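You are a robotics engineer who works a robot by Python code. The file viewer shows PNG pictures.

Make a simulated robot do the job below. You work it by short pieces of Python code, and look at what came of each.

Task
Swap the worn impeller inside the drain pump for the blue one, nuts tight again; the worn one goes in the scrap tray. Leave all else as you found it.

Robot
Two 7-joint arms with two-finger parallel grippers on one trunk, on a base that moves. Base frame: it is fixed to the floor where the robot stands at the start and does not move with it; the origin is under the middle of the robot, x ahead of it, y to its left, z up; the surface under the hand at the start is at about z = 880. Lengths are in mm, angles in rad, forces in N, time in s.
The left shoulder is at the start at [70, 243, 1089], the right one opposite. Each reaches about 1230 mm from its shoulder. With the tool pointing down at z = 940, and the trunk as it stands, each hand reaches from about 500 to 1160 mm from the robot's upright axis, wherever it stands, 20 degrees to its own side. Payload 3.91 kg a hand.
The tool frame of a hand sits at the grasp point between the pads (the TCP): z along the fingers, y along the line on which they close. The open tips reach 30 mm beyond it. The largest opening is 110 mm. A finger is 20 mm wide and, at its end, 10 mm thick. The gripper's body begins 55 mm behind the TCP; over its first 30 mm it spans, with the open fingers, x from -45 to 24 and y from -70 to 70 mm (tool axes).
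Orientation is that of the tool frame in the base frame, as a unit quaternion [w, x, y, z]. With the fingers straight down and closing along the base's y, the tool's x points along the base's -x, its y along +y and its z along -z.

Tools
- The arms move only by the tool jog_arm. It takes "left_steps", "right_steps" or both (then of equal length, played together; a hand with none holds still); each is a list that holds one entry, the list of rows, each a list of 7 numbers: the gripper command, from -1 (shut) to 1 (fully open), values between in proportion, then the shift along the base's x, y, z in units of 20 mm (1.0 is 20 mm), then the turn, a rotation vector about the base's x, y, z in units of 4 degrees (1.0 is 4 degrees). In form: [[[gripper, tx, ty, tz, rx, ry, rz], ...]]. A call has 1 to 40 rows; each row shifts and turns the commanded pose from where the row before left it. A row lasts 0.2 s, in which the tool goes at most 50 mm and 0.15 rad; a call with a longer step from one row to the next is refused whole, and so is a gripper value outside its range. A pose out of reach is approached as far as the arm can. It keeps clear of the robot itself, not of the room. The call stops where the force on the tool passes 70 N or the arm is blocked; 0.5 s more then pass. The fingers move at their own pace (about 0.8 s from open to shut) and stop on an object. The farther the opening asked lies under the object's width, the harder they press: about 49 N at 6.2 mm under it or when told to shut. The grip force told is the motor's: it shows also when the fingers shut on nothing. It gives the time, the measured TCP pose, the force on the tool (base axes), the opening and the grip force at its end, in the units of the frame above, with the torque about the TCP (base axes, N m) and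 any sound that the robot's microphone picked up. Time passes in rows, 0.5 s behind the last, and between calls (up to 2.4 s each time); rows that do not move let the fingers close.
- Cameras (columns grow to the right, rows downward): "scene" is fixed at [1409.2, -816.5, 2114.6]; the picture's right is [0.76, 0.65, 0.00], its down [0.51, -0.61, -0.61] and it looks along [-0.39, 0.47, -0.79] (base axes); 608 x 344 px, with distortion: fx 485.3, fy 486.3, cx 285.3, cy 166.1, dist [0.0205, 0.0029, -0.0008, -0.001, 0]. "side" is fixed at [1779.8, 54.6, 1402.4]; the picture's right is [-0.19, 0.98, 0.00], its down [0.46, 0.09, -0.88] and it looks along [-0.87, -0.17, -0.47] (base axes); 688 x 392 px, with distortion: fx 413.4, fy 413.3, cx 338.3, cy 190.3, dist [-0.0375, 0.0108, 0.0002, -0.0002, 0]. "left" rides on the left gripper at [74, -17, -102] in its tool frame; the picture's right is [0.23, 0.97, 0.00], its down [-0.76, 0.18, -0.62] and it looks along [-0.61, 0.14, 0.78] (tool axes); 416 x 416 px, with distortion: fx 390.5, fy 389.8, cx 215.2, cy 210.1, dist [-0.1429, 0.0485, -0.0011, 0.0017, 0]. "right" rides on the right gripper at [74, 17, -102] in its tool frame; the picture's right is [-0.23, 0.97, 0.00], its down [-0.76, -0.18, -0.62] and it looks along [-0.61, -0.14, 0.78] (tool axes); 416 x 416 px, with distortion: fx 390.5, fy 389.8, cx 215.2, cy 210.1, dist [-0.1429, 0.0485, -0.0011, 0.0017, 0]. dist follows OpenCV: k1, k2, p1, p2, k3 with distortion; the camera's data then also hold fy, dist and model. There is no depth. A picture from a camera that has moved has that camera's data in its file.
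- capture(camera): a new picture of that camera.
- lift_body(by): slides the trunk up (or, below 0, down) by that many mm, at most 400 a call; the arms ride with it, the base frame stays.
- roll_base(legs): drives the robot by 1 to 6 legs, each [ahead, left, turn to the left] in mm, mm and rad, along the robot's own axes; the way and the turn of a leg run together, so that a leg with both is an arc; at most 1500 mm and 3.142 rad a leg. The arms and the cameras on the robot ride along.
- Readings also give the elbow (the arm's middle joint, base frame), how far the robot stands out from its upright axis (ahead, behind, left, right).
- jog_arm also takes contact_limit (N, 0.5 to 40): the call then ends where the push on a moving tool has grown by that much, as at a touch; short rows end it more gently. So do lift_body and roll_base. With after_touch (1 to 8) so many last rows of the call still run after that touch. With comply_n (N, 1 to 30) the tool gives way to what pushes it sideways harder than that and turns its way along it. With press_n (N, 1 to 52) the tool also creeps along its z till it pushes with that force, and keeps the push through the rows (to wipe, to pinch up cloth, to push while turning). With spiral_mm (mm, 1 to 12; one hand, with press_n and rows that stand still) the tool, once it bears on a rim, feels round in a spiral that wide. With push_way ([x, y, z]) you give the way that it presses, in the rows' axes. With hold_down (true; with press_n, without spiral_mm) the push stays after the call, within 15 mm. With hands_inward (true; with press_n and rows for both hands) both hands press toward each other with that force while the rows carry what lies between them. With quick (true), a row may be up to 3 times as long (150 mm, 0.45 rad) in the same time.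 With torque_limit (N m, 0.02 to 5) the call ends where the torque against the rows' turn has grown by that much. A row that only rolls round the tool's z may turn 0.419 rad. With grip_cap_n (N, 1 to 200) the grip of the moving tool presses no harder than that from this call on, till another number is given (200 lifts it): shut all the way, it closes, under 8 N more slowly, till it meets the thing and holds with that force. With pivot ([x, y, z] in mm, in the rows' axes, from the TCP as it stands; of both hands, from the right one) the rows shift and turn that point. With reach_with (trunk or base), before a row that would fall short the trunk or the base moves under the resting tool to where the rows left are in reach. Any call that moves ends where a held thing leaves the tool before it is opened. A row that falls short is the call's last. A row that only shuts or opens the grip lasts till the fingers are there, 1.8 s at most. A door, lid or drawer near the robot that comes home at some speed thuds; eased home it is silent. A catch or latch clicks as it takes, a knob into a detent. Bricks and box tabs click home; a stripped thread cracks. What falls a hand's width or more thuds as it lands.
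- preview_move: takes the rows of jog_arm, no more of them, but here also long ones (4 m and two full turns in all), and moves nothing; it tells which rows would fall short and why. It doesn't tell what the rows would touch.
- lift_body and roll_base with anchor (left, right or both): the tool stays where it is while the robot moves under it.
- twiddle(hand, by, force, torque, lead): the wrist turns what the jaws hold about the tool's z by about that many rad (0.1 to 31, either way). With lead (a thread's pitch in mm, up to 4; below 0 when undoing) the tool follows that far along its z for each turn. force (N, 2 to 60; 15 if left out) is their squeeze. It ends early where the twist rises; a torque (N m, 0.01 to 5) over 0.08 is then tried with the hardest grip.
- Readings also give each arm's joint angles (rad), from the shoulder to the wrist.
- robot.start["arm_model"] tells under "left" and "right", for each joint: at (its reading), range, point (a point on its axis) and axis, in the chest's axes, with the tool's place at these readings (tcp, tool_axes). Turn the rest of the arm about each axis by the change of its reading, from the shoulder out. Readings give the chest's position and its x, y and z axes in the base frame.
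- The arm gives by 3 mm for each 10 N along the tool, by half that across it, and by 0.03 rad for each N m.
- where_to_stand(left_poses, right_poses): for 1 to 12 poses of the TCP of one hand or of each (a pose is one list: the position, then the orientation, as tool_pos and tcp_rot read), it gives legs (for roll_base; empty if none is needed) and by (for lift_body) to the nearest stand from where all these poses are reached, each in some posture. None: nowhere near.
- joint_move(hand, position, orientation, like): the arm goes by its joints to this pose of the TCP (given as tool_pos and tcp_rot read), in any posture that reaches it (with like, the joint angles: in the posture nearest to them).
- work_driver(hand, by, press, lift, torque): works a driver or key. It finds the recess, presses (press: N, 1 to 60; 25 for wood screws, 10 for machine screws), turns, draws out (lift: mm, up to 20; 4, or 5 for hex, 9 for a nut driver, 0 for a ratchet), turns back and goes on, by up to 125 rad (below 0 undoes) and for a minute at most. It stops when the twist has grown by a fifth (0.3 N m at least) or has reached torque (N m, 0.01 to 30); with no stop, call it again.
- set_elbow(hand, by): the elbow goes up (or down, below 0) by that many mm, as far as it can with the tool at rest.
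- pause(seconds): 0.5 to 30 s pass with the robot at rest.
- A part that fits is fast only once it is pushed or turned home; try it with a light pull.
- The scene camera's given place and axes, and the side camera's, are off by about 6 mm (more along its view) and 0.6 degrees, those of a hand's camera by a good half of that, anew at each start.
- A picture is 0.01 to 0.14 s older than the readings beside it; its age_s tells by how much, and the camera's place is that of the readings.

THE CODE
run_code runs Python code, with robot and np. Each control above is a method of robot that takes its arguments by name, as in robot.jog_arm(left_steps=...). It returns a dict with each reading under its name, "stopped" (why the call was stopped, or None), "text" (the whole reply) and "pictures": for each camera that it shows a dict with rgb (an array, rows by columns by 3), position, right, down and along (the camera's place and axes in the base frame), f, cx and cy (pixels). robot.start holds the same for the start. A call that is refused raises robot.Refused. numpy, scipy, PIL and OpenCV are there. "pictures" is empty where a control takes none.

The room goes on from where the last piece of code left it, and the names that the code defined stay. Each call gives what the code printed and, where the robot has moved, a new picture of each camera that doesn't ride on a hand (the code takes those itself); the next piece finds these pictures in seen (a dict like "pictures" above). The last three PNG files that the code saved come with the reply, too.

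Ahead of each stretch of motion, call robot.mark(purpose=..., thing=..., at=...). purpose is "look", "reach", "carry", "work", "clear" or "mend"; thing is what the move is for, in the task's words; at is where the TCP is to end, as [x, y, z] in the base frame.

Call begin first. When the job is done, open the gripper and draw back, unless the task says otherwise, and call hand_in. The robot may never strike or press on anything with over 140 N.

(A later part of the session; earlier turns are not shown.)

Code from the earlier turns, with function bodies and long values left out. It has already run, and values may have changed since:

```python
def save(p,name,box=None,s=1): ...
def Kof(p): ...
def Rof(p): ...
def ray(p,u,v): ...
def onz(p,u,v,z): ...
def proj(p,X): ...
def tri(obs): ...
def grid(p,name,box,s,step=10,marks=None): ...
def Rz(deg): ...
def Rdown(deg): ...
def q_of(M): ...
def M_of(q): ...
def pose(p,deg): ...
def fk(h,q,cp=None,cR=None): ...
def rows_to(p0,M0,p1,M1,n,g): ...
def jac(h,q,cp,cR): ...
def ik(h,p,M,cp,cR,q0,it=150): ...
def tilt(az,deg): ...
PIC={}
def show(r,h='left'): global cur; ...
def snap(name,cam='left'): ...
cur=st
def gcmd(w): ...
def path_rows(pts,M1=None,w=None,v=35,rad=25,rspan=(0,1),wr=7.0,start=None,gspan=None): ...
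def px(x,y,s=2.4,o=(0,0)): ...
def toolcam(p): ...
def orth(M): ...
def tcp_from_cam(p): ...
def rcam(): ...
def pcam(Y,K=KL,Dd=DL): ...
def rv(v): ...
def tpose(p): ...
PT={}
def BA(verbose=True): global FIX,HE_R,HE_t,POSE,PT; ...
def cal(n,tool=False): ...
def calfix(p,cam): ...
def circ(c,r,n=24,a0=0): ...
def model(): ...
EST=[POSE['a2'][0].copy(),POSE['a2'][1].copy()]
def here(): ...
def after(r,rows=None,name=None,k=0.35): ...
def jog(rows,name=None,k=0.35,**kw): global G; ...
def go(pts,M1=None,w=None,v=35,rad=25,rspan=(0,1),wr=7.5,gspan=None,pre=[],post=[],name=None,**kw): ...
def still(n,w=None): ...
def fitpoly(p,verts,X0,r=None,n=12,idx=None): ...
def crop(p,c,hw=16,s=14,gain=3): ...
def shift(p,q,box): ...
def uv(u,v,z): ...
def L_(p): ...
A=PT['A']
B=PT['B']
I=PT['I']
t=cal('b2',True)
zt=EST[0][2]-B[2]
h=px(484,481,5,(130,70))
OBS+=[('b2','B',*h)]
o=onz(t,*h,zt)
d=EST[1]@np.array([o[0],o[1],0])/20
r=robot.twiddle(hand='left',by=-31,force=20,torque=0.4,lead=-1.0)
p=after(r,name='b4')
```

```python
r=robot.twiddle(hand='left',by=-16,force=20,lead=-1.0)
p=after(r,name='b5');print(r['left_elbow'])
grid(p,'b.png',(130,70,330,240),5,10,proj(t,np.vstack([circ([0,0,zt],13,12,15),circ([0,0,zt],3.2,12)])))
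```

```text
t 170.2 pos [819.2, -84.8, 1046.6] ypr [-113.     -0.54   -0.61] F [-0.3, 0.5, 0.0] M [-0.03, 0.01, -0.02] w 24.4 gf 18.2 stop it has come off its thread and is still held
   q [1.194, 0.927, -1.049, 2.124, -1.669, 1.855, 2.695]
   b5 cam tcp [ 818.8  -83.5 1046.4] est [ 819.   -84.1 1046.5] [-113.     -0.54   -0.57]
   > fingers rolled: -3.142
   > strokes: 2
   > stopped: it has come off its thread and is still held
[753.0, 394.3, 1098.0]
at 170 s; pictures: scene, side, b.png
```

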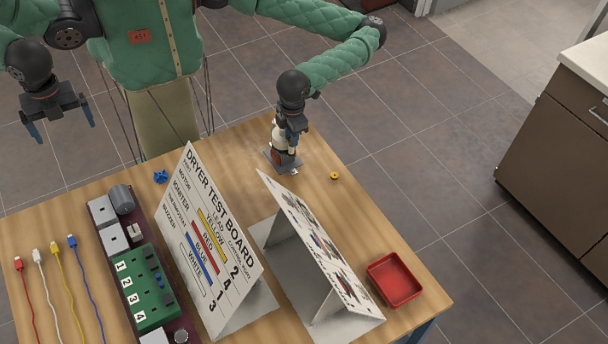

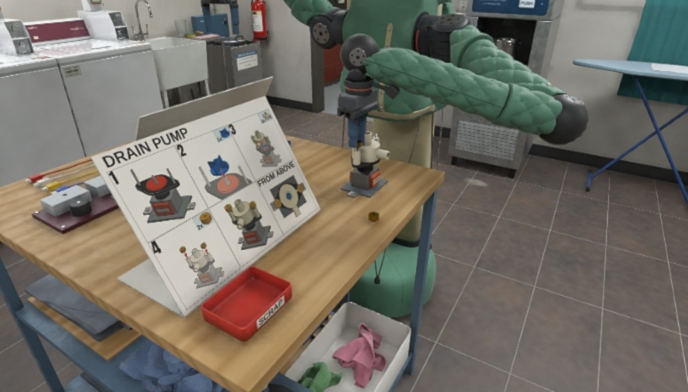

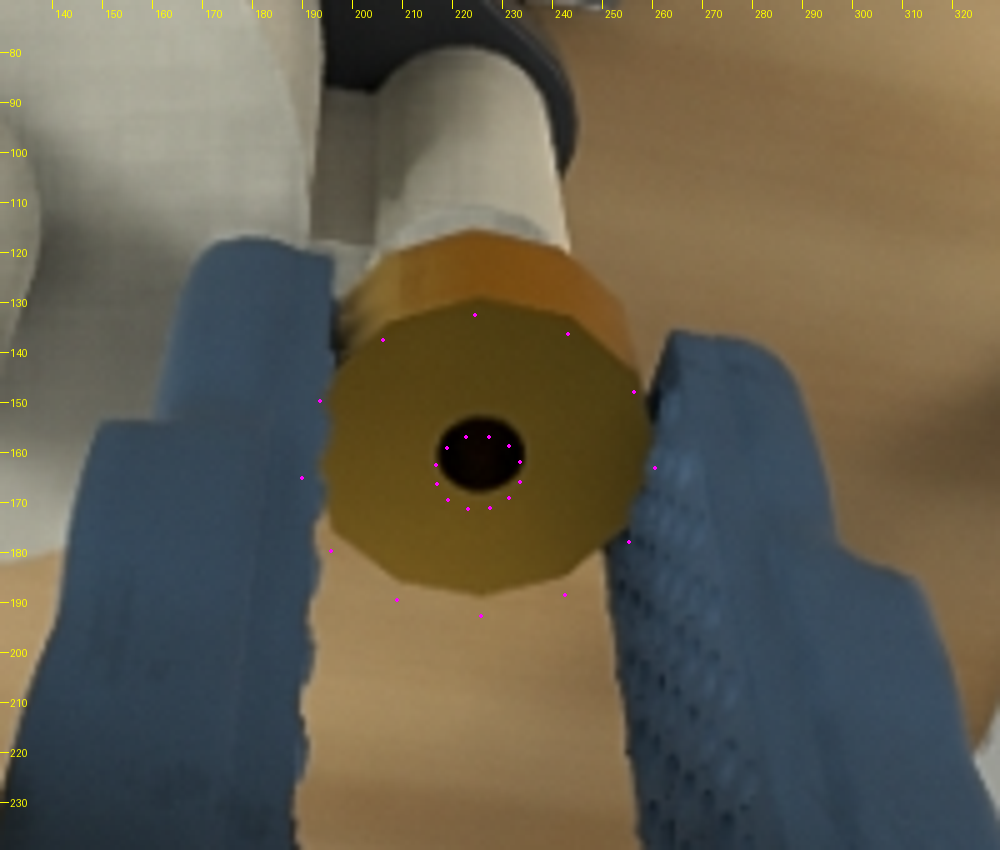

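```python
G=-1.0
robot.mark(purpose='carry',thing='far nut of the drain pump',at=L_(uv(178,55,917)))
e=EST[0]
rows=path_rows([e+[0,0,17]],v=8)
rows+=path_rows([e+[0,0,32],uv(178,55,1030),uv(178,55,924)],Rdown(130),rad=50,v=35,wr=8.3,rspan=(0.02,.92),start=(e+[0,0,17],EST[1]))
p=jog(rows,name='b6')
p=go([uv(178,55,912)],v=2.5,contact_limit=4,name='b7')
save(p,'a.png',None,2.4)
```

```text
t 175.3 pos [954.8, -76.2, 925.0] ypr [130.2    0.05  -0.1 ] F [-0.6, -1.1, -0.8] M [-0.03, -0.04, 0.02] w 24.1 gf 47.2 stop None
   q [1.237, 0.92, -1.299, 1.803, -1.768, 1.614, 0.384]
   innov [0.  0.9 1.3]
   b6 cam tcp [955.3 -75.3 925.5] est [955.  -76.3 924.4] [130.05   0.03  -0.03]
   > left joints allow a turn about the tool's z of: [3.316, -2.618]
t 177.1 pos [954.4, -75.8, 916.6] ypr [130.2    0.05  -0.1 ] F [-0.7, -0.2, 1.3] M [-0.02, -0.01, 0.0] w 24.1 gf 46.8 stop stopped in row 7 (left hand): the force on the tool changed by as much as was asked; the commanded pose now lies on the row's line, as far along as the tool got
   q [1.243, 0.92, -1.319, 1.798, -1.766, 1.597, 0.384]
   b7 cam tcp [955.1 -75.5 916.4] est [954.8 -75.7 916.5] [130.16   0.1   -0.12]
   > left joints allow a turn about the tool's z of: [3.316, -2.618]
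   > stopped in row 7 (left hand): the force on the tool changed by as much as was asked; the commanded pose now lies on the row's line, as far along as the tool got
at 177 s; pictures: scene, side, a.png
```

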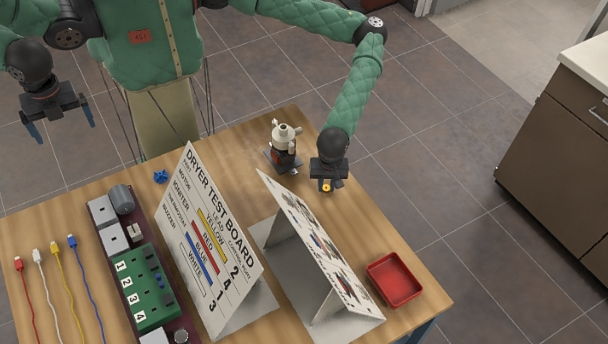

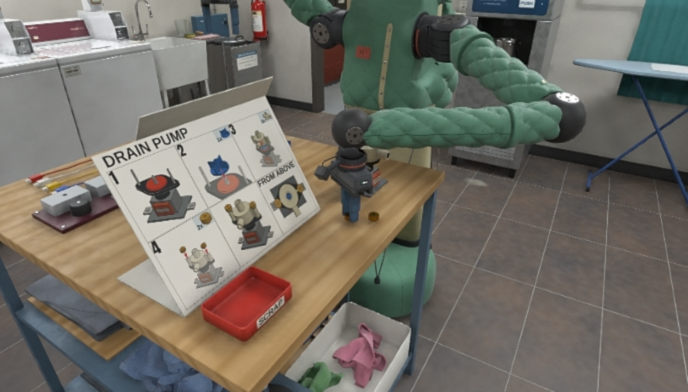

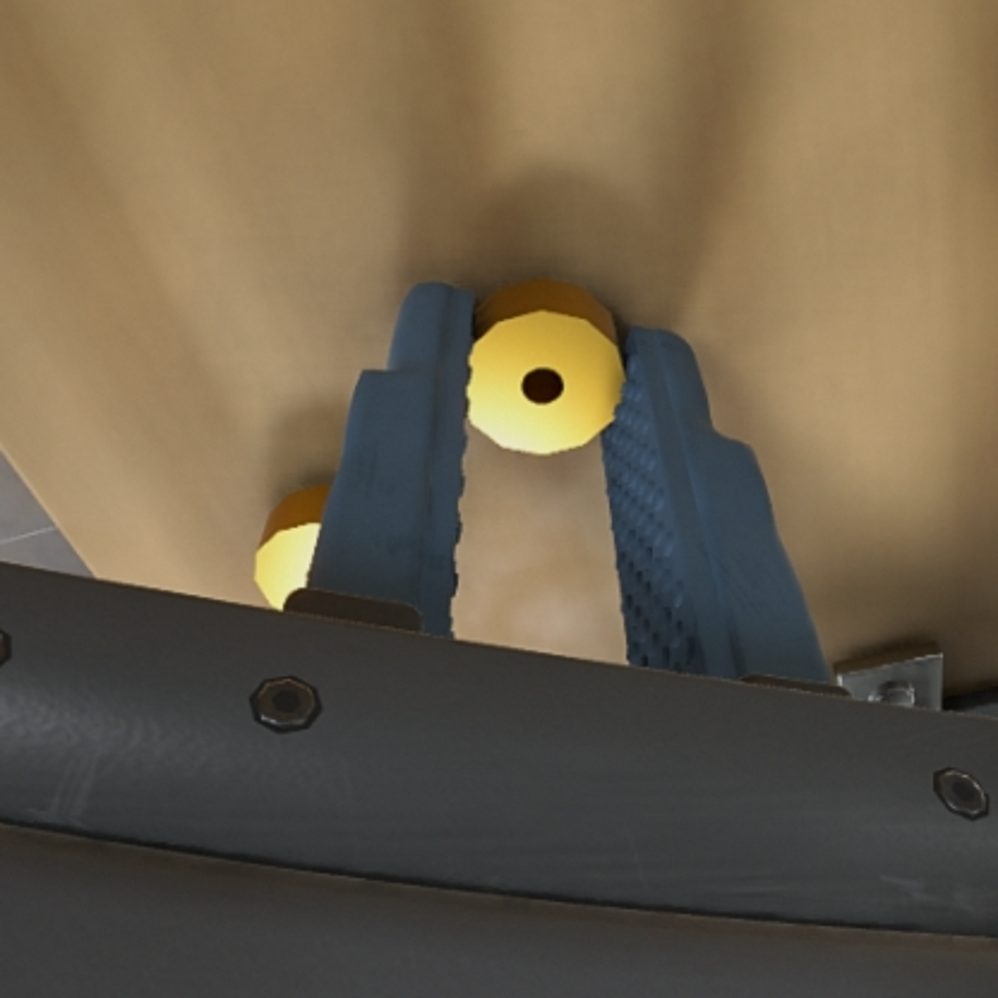

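```python
NB=(np.array([954.9,-75.9,916.5]),130.1)
robot.mark(purpose='clear',thing='far nut of the drain pump',at=L_(EST[0]+[0,0,30]))
p=go([EST[0]+[0,0,30]],w=35,pre=still(2,35),v=14,name='c0')
save(p,'b.png',(100,40,340,240),3)
robot.mark(purpose='reach',thing='cover of the drain pump',at=L_([I[0],I[1],1037]))
p=go([uv(172,54,1098),[I[0],I[1],1088]],Rdown(69.4),w=44,gspan=0.1,rad=70,v=38,wr=8.3,name='c1')
grid(p,'a.png',(60,0,400,240),3.4,10,proj(cal('c1'),np.vstack([circ(I,14,24),circ(I-[0,0,29],35,36),circ(B-[0,0,5.8],3,12),circ(A-[0,0,5.8],3,12)])))
```

```text
t 178.7 pos [954.8, -74.4, 946.8] ypr [130.2    0.1   -0.21] F [-0.9, 1.0, 0.3] M [0.0, 0.04, -0.01] w 35.5 gf 0.2 stop None
   q [1.271, 0.925, -1.3, 1.812, -1.74, 1.632, 0.389]
   innov [-0.6  1.5 -0.2]
   c0 cam tcp [953.5 -73.9 945.7] est [954.6 -75.1 946.4] [130.16   0.11  -0.15]
   > left joints allow a turn about the tool's z of: [3.316, -2.618]
t 181.2 pos [770.3, -67.0, 1089.9] ypr [69.13 -0.35  0.1 ] F [-0.5, -0.3, -0.4] M [0.01, 0.01, -0.03] w 44.0 gf 0.1 stop None
   q [1.393, 0.995, -1.203, 2.224, -1.527, 1.803, -0.318]
   innov [-1.3 -1.9  1.6]
   c1 cam tcp [ 771.7  -68.  1089.2] est [ 771.8  -66.3 1088.6] [69.29 -0.1   0.06]
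   > left joints allow a turn about the tool's z of: [2.618, -3.316]
at 181 s; pictures: scene, side, b.png, a.png
```

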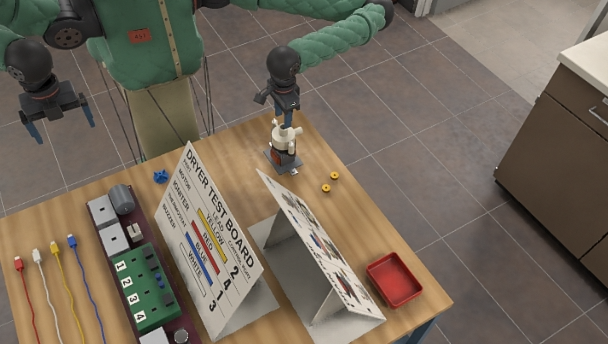

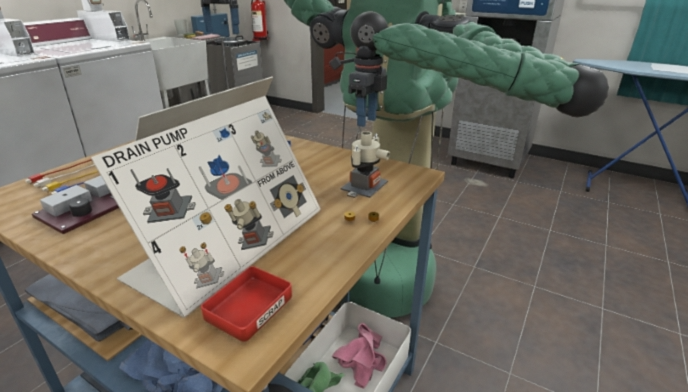

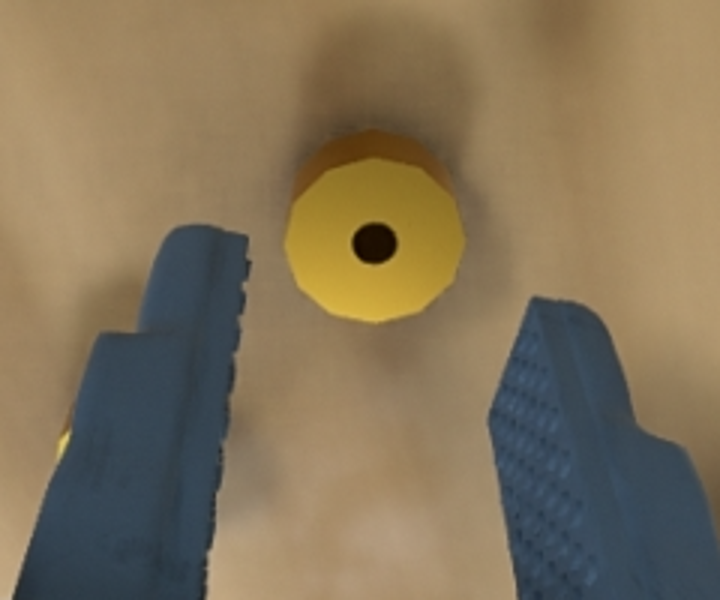

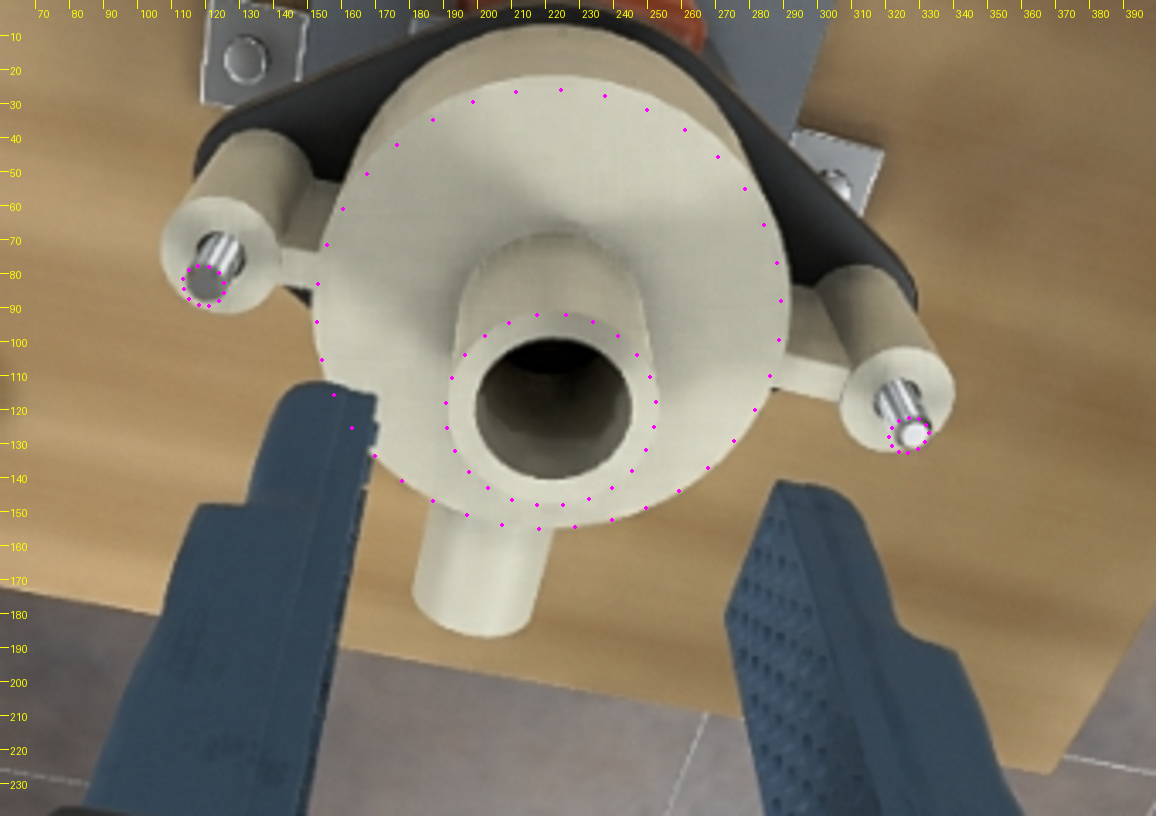

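```python
f_=lambda x,y: px(x,y,3.4,(60,0))
OBS+=[('c1','I',*f_(554,409.5)),('c1','sA',*f_(913,435)),('c1','sB',*f_(205,284)),('c1','t2',*f_(246,59)),('c1','c',*f_(1051,774)),('a1','t2',*px(231,131)),('s2','t2',*px(611,112,2))]
PT['sA']=A-[0,0,5.8];PT['sB']=B-[0,0,5.8]
keep=OBS[:];OBS=[o for o in keep if o[1] not in('sA','sB','t2')];BA();OBS=[o for o in keep if o[1]!='t2']
A=PT['A'];B=PT['B'];I=PT['I'];print(POSE['c1'][0]);EST[0]=POSE['c1'][0].copy()
p=go([[I[0],I[1],1068],[I[0],I[1],1036]],Rdown(69.4),v=10,rad=8,name='c2',contact_limit=8)
t=cal('c2',True);zt=EST[0][2]-I[2]
grid(p,'a.png',(40,20,400,260),3.2,10,proj(t,np.vstack([circ([0,0,zt],14),circ([0,0,zt],10.3)])))
```

```text
he [-0.444 -4.152 -0.797 -0.19  -0.119  0.052] [0.54  0.338 0.748 0.094 0.148 0.103] fg [-0.462  0.732  0.047] cost 12.825630949175057
A [ 719.9  -46.1 1016.9] [0.3 0.4 1. ]
B [ 819.5  -83.4 1016.8] [0.4 0.5 1.1]
I [ 772.4  -65.8 1030.4] [0.3 0.4 0.8]
c [636.6 154.  877.9] [0.9 1.  1.8]
k1 [ 874.8 -295.3 1143.9] [1.3 1.  1.4]
k2 [ 928.6 -153.9  884. ] [1.5 1.2 2. ]
t1 [709.5 -42.1 885.5] [0.4 0.4 1.6]
[] [-0.3  0.2  0.2 -1.   0.8 -0.  -0.7 -0.1 -0.3  0.4  0.2 -0.1 -0.5  0.3]
[ 771.599  -67.239 1089.729]
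t 183.7 pos [773.1, -65.7, 1033.9] ypr [69.22 -0.19  0.13] F [0.1, -0.3, -0.4] M [0.0, -0.05, 0.01] w 44.0 gf 0.1 stop None
   q [1.318, 1.009, -1.237, 2.232, -1.614, 1.747, -0.335]
   innov [ 0.9  0.1 -2.2]
   c2 cam tcp [ 773.4  -65.7 1033.6] est [ 772.7  -65.7 1035.2] [69.34 -0.04  0.06]
   > left joints allow a turn about the tool's z of: [2.618, -3.316]
at 184 s; pictures: scene, side, a.png
```

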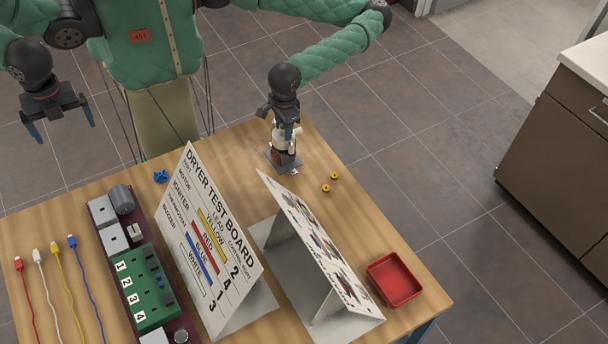

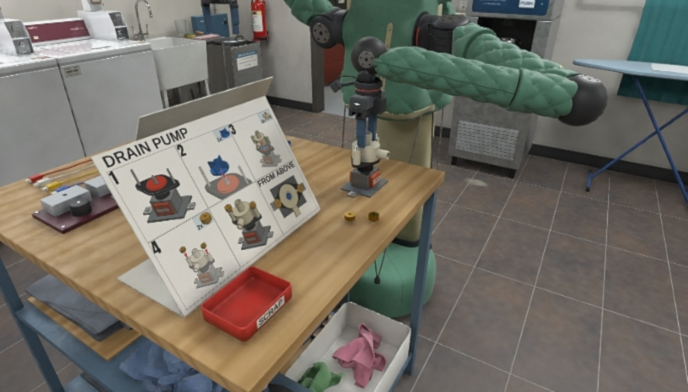

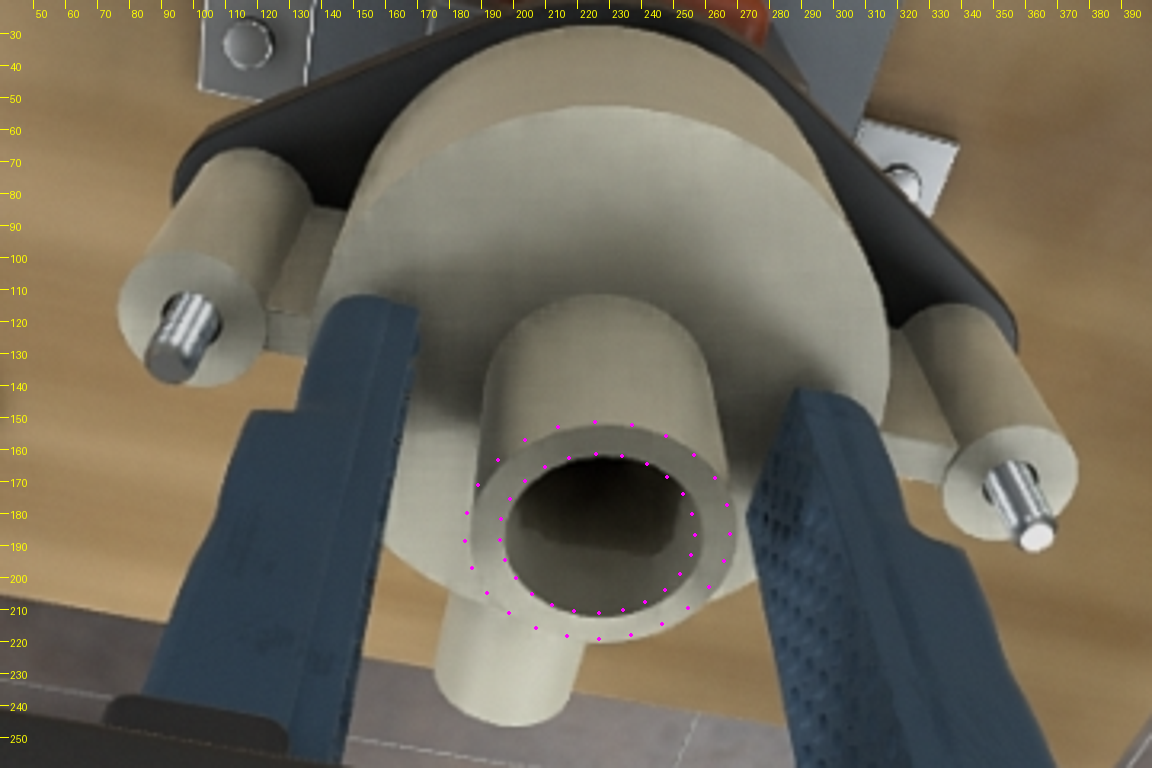

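```python
f_=lambda x,y: px(x,y,3.2,(40,20))
OBS+=[('c2','I',*f_(603.5,540.5)),('c2','sA',*f_(1037,536)),('c2','sB',*f_(169,362))]
BA();A=PT['A'];B=PT['B'];I=PT['I'];print(POSE['c2'][0]);EST[0]=POSE['c2'][0].copy()
d=EST[1]@np.array([0,0.7,0])/20
p=jog([[-1,*map(float,d),0,0,0]]+still(2,0),name='c3')
robot.mark(purpose='carry',thing='cover of the drain pump',at=L_(uv(-35,-135,955)))
p=go([EST[0]+[0,0,62]],v=6,contact_limit=10,name='c4')
save(PIC['c3'],'a.png',(0,0,416,280),2.6);save(p,'b.png',(0,0,416,280),2.6)
PIC['c4D']=robot.capture(camera='side')['pictures']['side'];PIC['c4S']=robot.capture(camera='scene')['pictures']['scene']
grid(PIC['c4D'],'c.png',(340,105,400,175),14,10)
```

```text
he [-0.451 -4.127 -0.796 -0.184 -0.117  0.057] [0.531 0.335 0.747 0.094 0.146 0.103] fg [-0.462  0.73   0.047] cost 13.237126194322691
A [ 719.9  -46.1 1016.8] [0.3 0.4 1. ]
B [ 819.5  -83.4 1016.8] [0.4 0.5 1.1]
I [ 772.4  -65.8 1030.3] [0.3 0.4 0.8]
c [636.6 153.9 877.9] [0.9 0.9 1.8]
k1 [ 874.8 -295.3 1143.8] [1.3 1.  1.4]
k2 [ 928.6 -153.9  884. ] [1.5 1.2 2. ]
sA [ 719.7  -45.8 1011.4] [0.7 1.4 2.1]
sB [ 820.7  -81.9 1007.8] [1.  1.1 2.6]
t1 [709.5 -42.1 885.5] [0.4 0.4 1.6]
[] [-0.3  0.2  0.2 -1.   0.8 -0.  -0.7 -0.1 -0.3  0.4  0.2 -0.1 -0.5  0.3]
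[ 773.191  -65.426 1033.829]
t 184.6 pos [773.1, -65.5, 1033.9] ypr [69.22  0.32  0.06] F [0.2, 0.6, 0.7] M [0.01, -0.01, 0.03] w 27.4 gf 48.8 stop None
   q [1.316, 1.011, -1.236, 2.229, -1.607, 1.744, -0.337]
   innov [ 1.3 -0.1  0.2]
   c3 cam tcp [ 774.7  -65.  1034.1] est [ 773.   -65.2 1033.9] [69.28  0.09  0.06]
   > left_mean force: [-0.25, 0.16, -0.77]
   > left joints allow a turn about the tool's z of: [2.618, -3.316]
t 188.0 pos [771.5, -64.7, 1097.1] ypr [69.22  0.32  0.06] F [0.1, 0.2, -0.8] M [-0.04, -0.02, -0.01] w 27.4 gf 48.6 stop None
   q [1.398, 0.998, -1.192, 2.218, -1.506, 1.81, -0.319]
   innov [-1.2  0.9  0.6]
   c4 cam tcp [ 772.2  -63.9 1095.8] est [ 772.6  -64.9 1096.1] [69.25  0.17  0.04]
   > left joints allow a turn about the tool's z of: [2.618, -3.316]
at 188 s; pictures: scene, side, a.png, b.png, c.png
```

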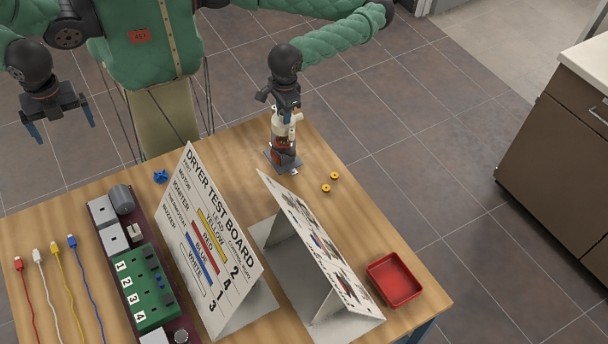

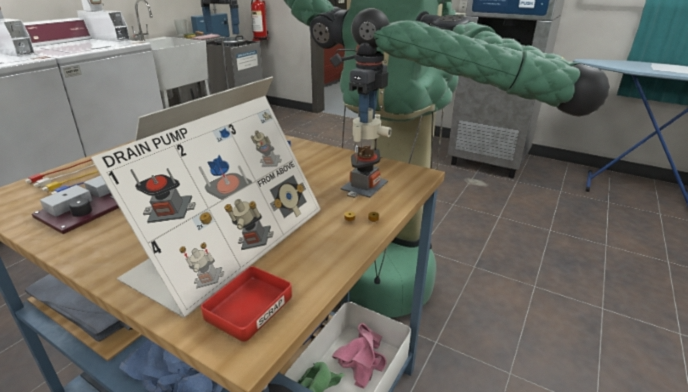

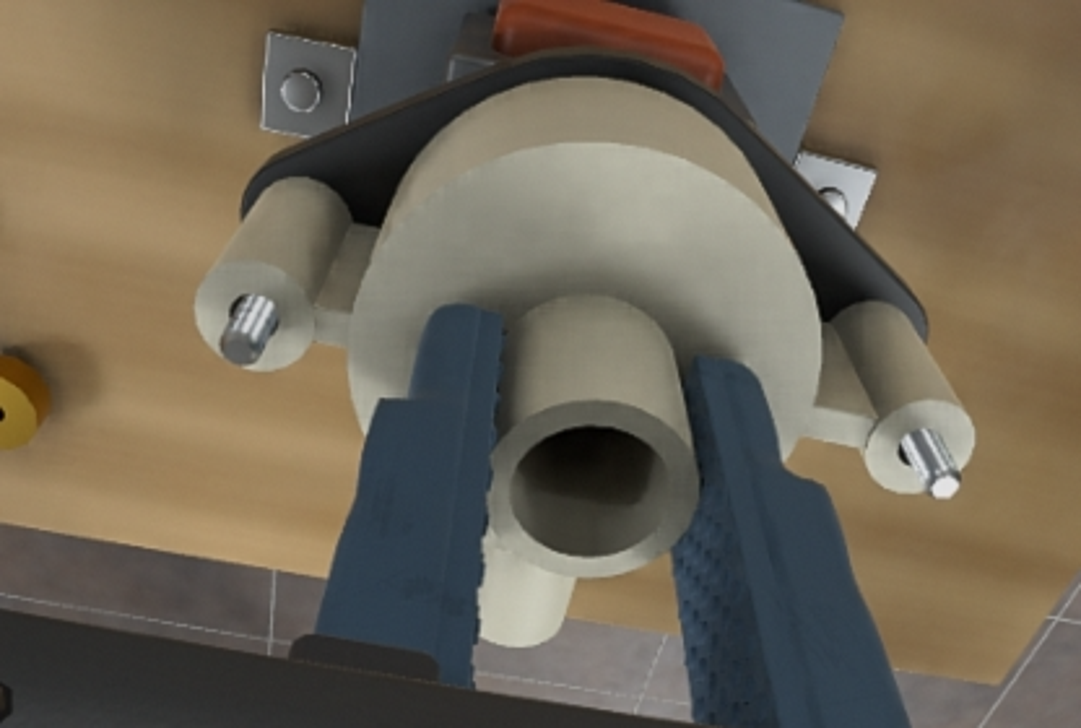

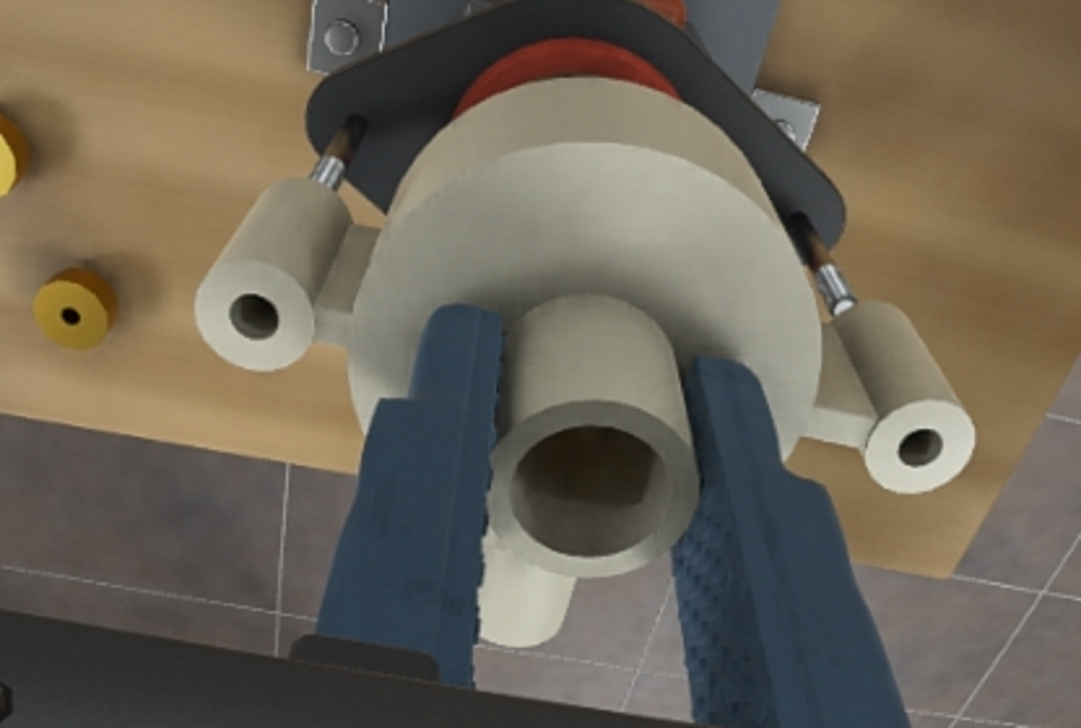

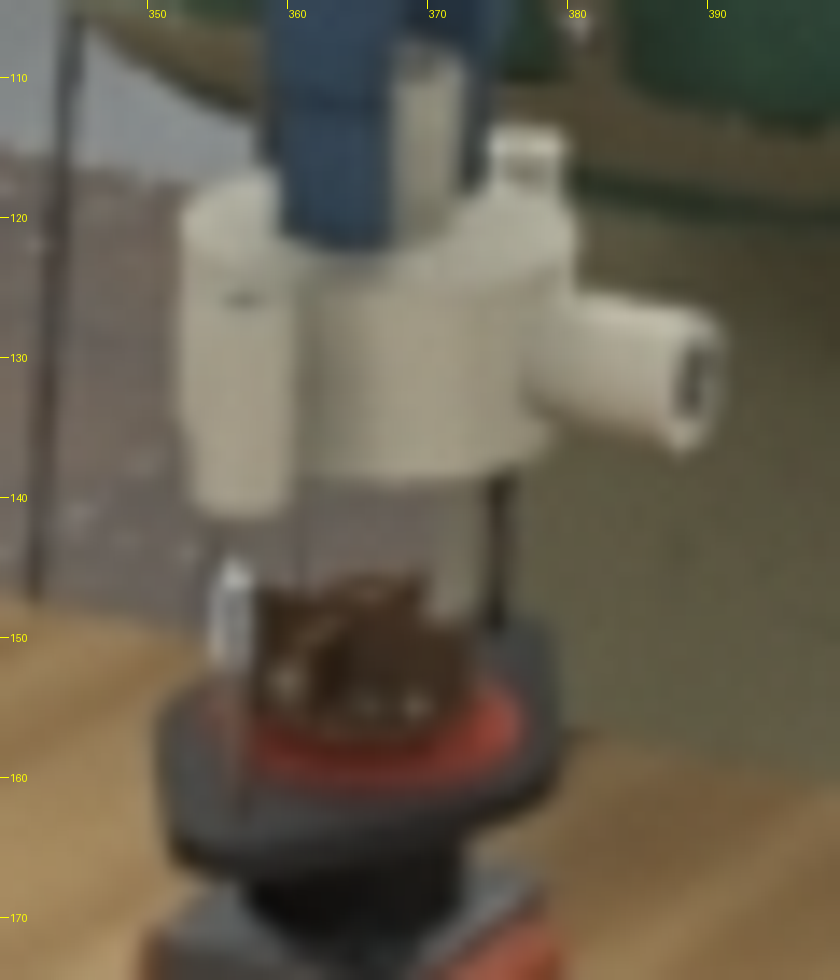

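```python
p=go([uv(-8,-60,1098),uv(-35,-135,1080),uv(-35,-135,965)],rad=50,v=35,name='c5');print(cur['left_elbow'])
p=go([uv(-35,-135,948)],v=2.5,contact_limit=4,name='c6')
save(p,'a.png',(0,0,416,280),2.6)
```

```text
t 190.9 pos [688.3, -179.0, 965.1] ypr [69.22  0.32  0.06] F [0.8, -0.6, -2.0] M [0.02, 0.01, -0.01] w 27.4 gf 48.9 stop None
   q [1.332, 0.77, -1.421, 2.253, -1.719, 1.662, -0.066]
   innov [0.7 0.5 0.2]
   c5 cam tcp [ 690.1 -177.7  965.4] est [ 688.8 -178.7  965.1] [69.23  0.22  0.04]
   > left joints allow a turn about the tool's z of: [2.793, -3.142]
[790.7, 312.2, 1118.0]
t 193.1 pos [689.8, -179.0, 949.3] ypr [69.22  0.32  0.06] F [-0.2, -0.1, -1.4] M [0.01, 0.01, 0.0] w 27.4 gf 48.6 stop None
   q [1.312, 0.77, -1.435, 2.248, -1.747, 1.648, -0.072]
   innov [ 1.3 -0.   1. ]
   c6 cam tcp [ 689.9 -178.8  948.7] est [ 689.  -178.9  948.4] [69.24  0.26  0.05]
   > left joints allow a turn about the tool's z of: [2.967, -3.142]
at 193 s; pictures: scene, side, a.png
```

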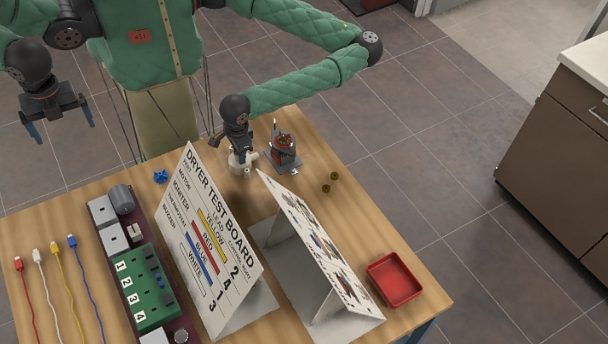

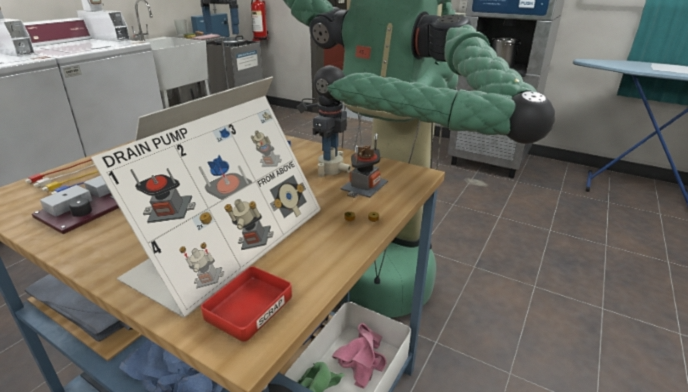

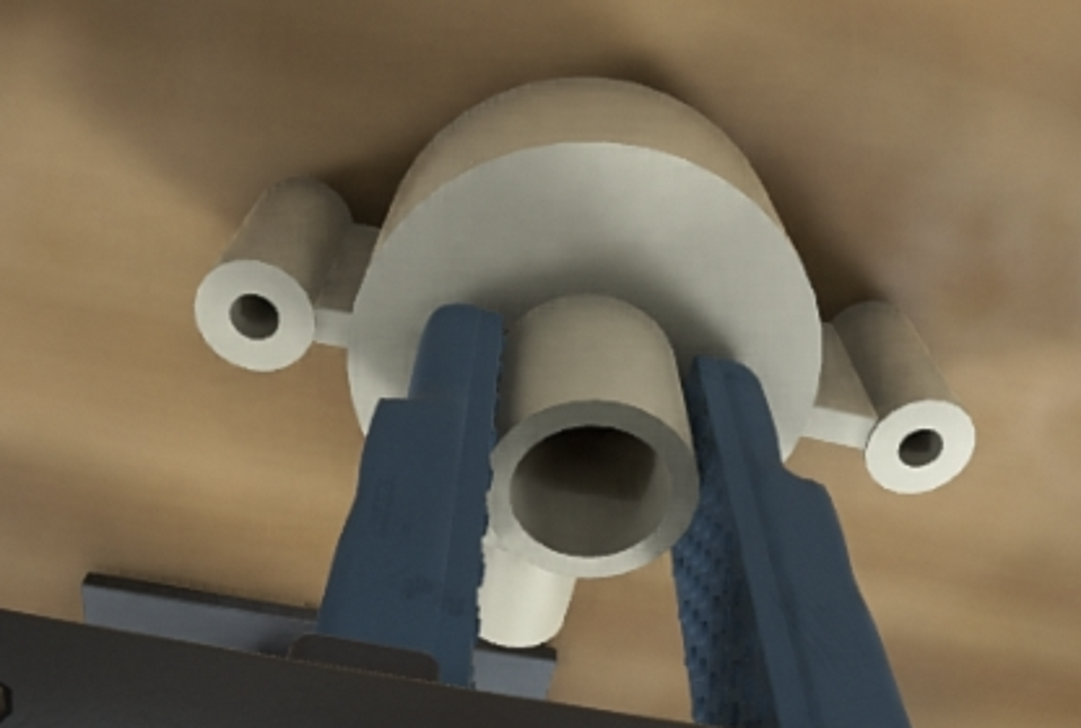

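```python
p=jog([[-1,0,0,-.07,0,0,0]]*7,contact_limit=4,name='c7')
save(p,'a.png',(0,0,416,280),2.6)
```

```text
t 194.2 pos [689.3, -179.3, 948.9] ypr [69.22  0.16  0.03] F [-0.4, 0.7, 1.4] M [-0.01, -0.01, 0.02] w 27.4 gf 48.8 stop stopped in row 3 (left hand): the force on the tool changed by as much as was asked; the commanded pose now lies on the row's line, as far along as the tool got
   q [1.311, 0.77, -1.435, 2.25, -1.749, 1.648, -0.07]
   c7 cam tcp [ 689.1 -179.3  946.5] est [ 689.2 -179.3  947.7] [69.21  0.2  -0.02]
   > left joints allow a turn about the tool's z of: [2.967, -3.142]
   > stopped in row 3 (left hand): the force on the tool changed by as much as was asked; the commanded pose now lies on the row's line, as far along as the tool got
at 194 s; pictures: scene, side, a.png
```

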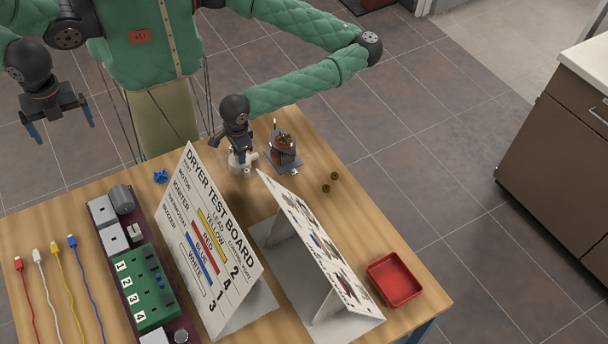

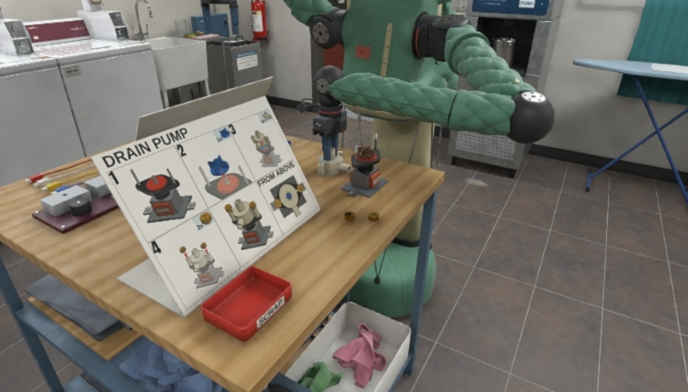

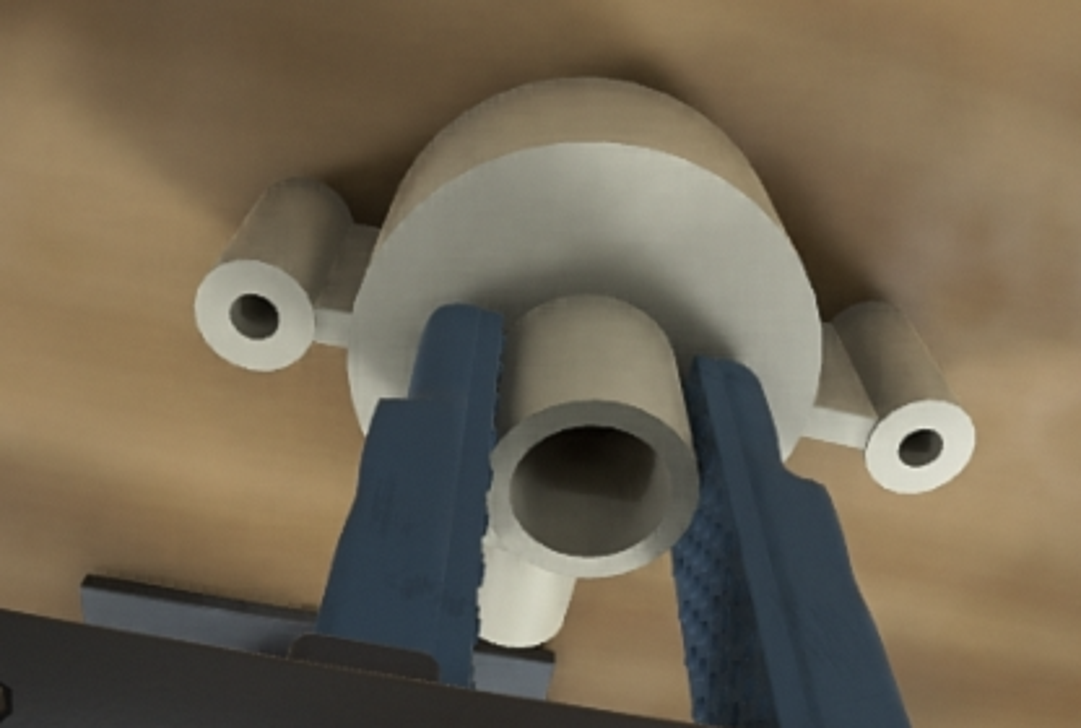

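```python
CV=(np.array([689.3,-179.1,947.6]),EST[1].copy())
robot.mark(purpose='clear',thing='cover of the drain pump',at=L_(EST[0]+[0,0,45]))
p=go([EST[0]+[0,0,45]],w=44,pre=still(2,44),v=18,name='d0')
robot.mark(purpose='reach',thing='worn impeller',at=L_([I[0],I[1],1003]))
p=go([EST[0]*[1,1,0]+[0,0,1078],[I[0],I[1],1068]],Rdown(69.4),w=62,rad=60,v=35,name='d1')
grid(p,'a.png',(90,0,370,200),4,10,proj(cal('d1'),np.vstack([circ([I[0],I[1],970],24.5,24),circ(B-[0,0,5.8],3,12),circ(A-[0,0,5.8],3,12)])))
save(PIC['d0'],'b.png',(0,0,416,280),2.6)
```

```text
t 196.0 pos [689.2, -179.5, 992.4] ypr [69.38  0.16  0.03] F [0.2, -1.0, -0.6] M [-0.03, -0.03, 0.02] w 44.0 gf 0.0 stop None
   q [1.358, 0.766, -1.389, 2.26, -1.672, 1.689, -0.058]
   innov [-0.6  0.6 -0.1]
   d0 cam tcp [ 687.9 -177.9  992.8] est [ 689.  -179.1  992.7] [69.24  0.19  0.  ]
   > left joints allow a turn about the tool's z of: [2.793, -3.142]
t 198.7 pos [771.4, -66.6, 1066.8] ypr [69.8  -0.12  0.23] F [-0.2, 0.1, 0.1] M [-0.02, -0.01, -0.01] w 62.2 gf 0.0 stop None
   q [1.415, 1.012, -1.281, 2.229, -1.546, 1.749, -0.316]
   innov [-1.1 -0.1 -1.5]
   d1 cam tcp [ 771.2  -65.2 1066.1] est [ 772.   -65.8 1067.5] [69.53 -0.02  0.07]
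   > left joints allow a turn about the tool's z of: [2.618, -3.316]
at 199 s; pictures: scene, side, a.png, b.png
```

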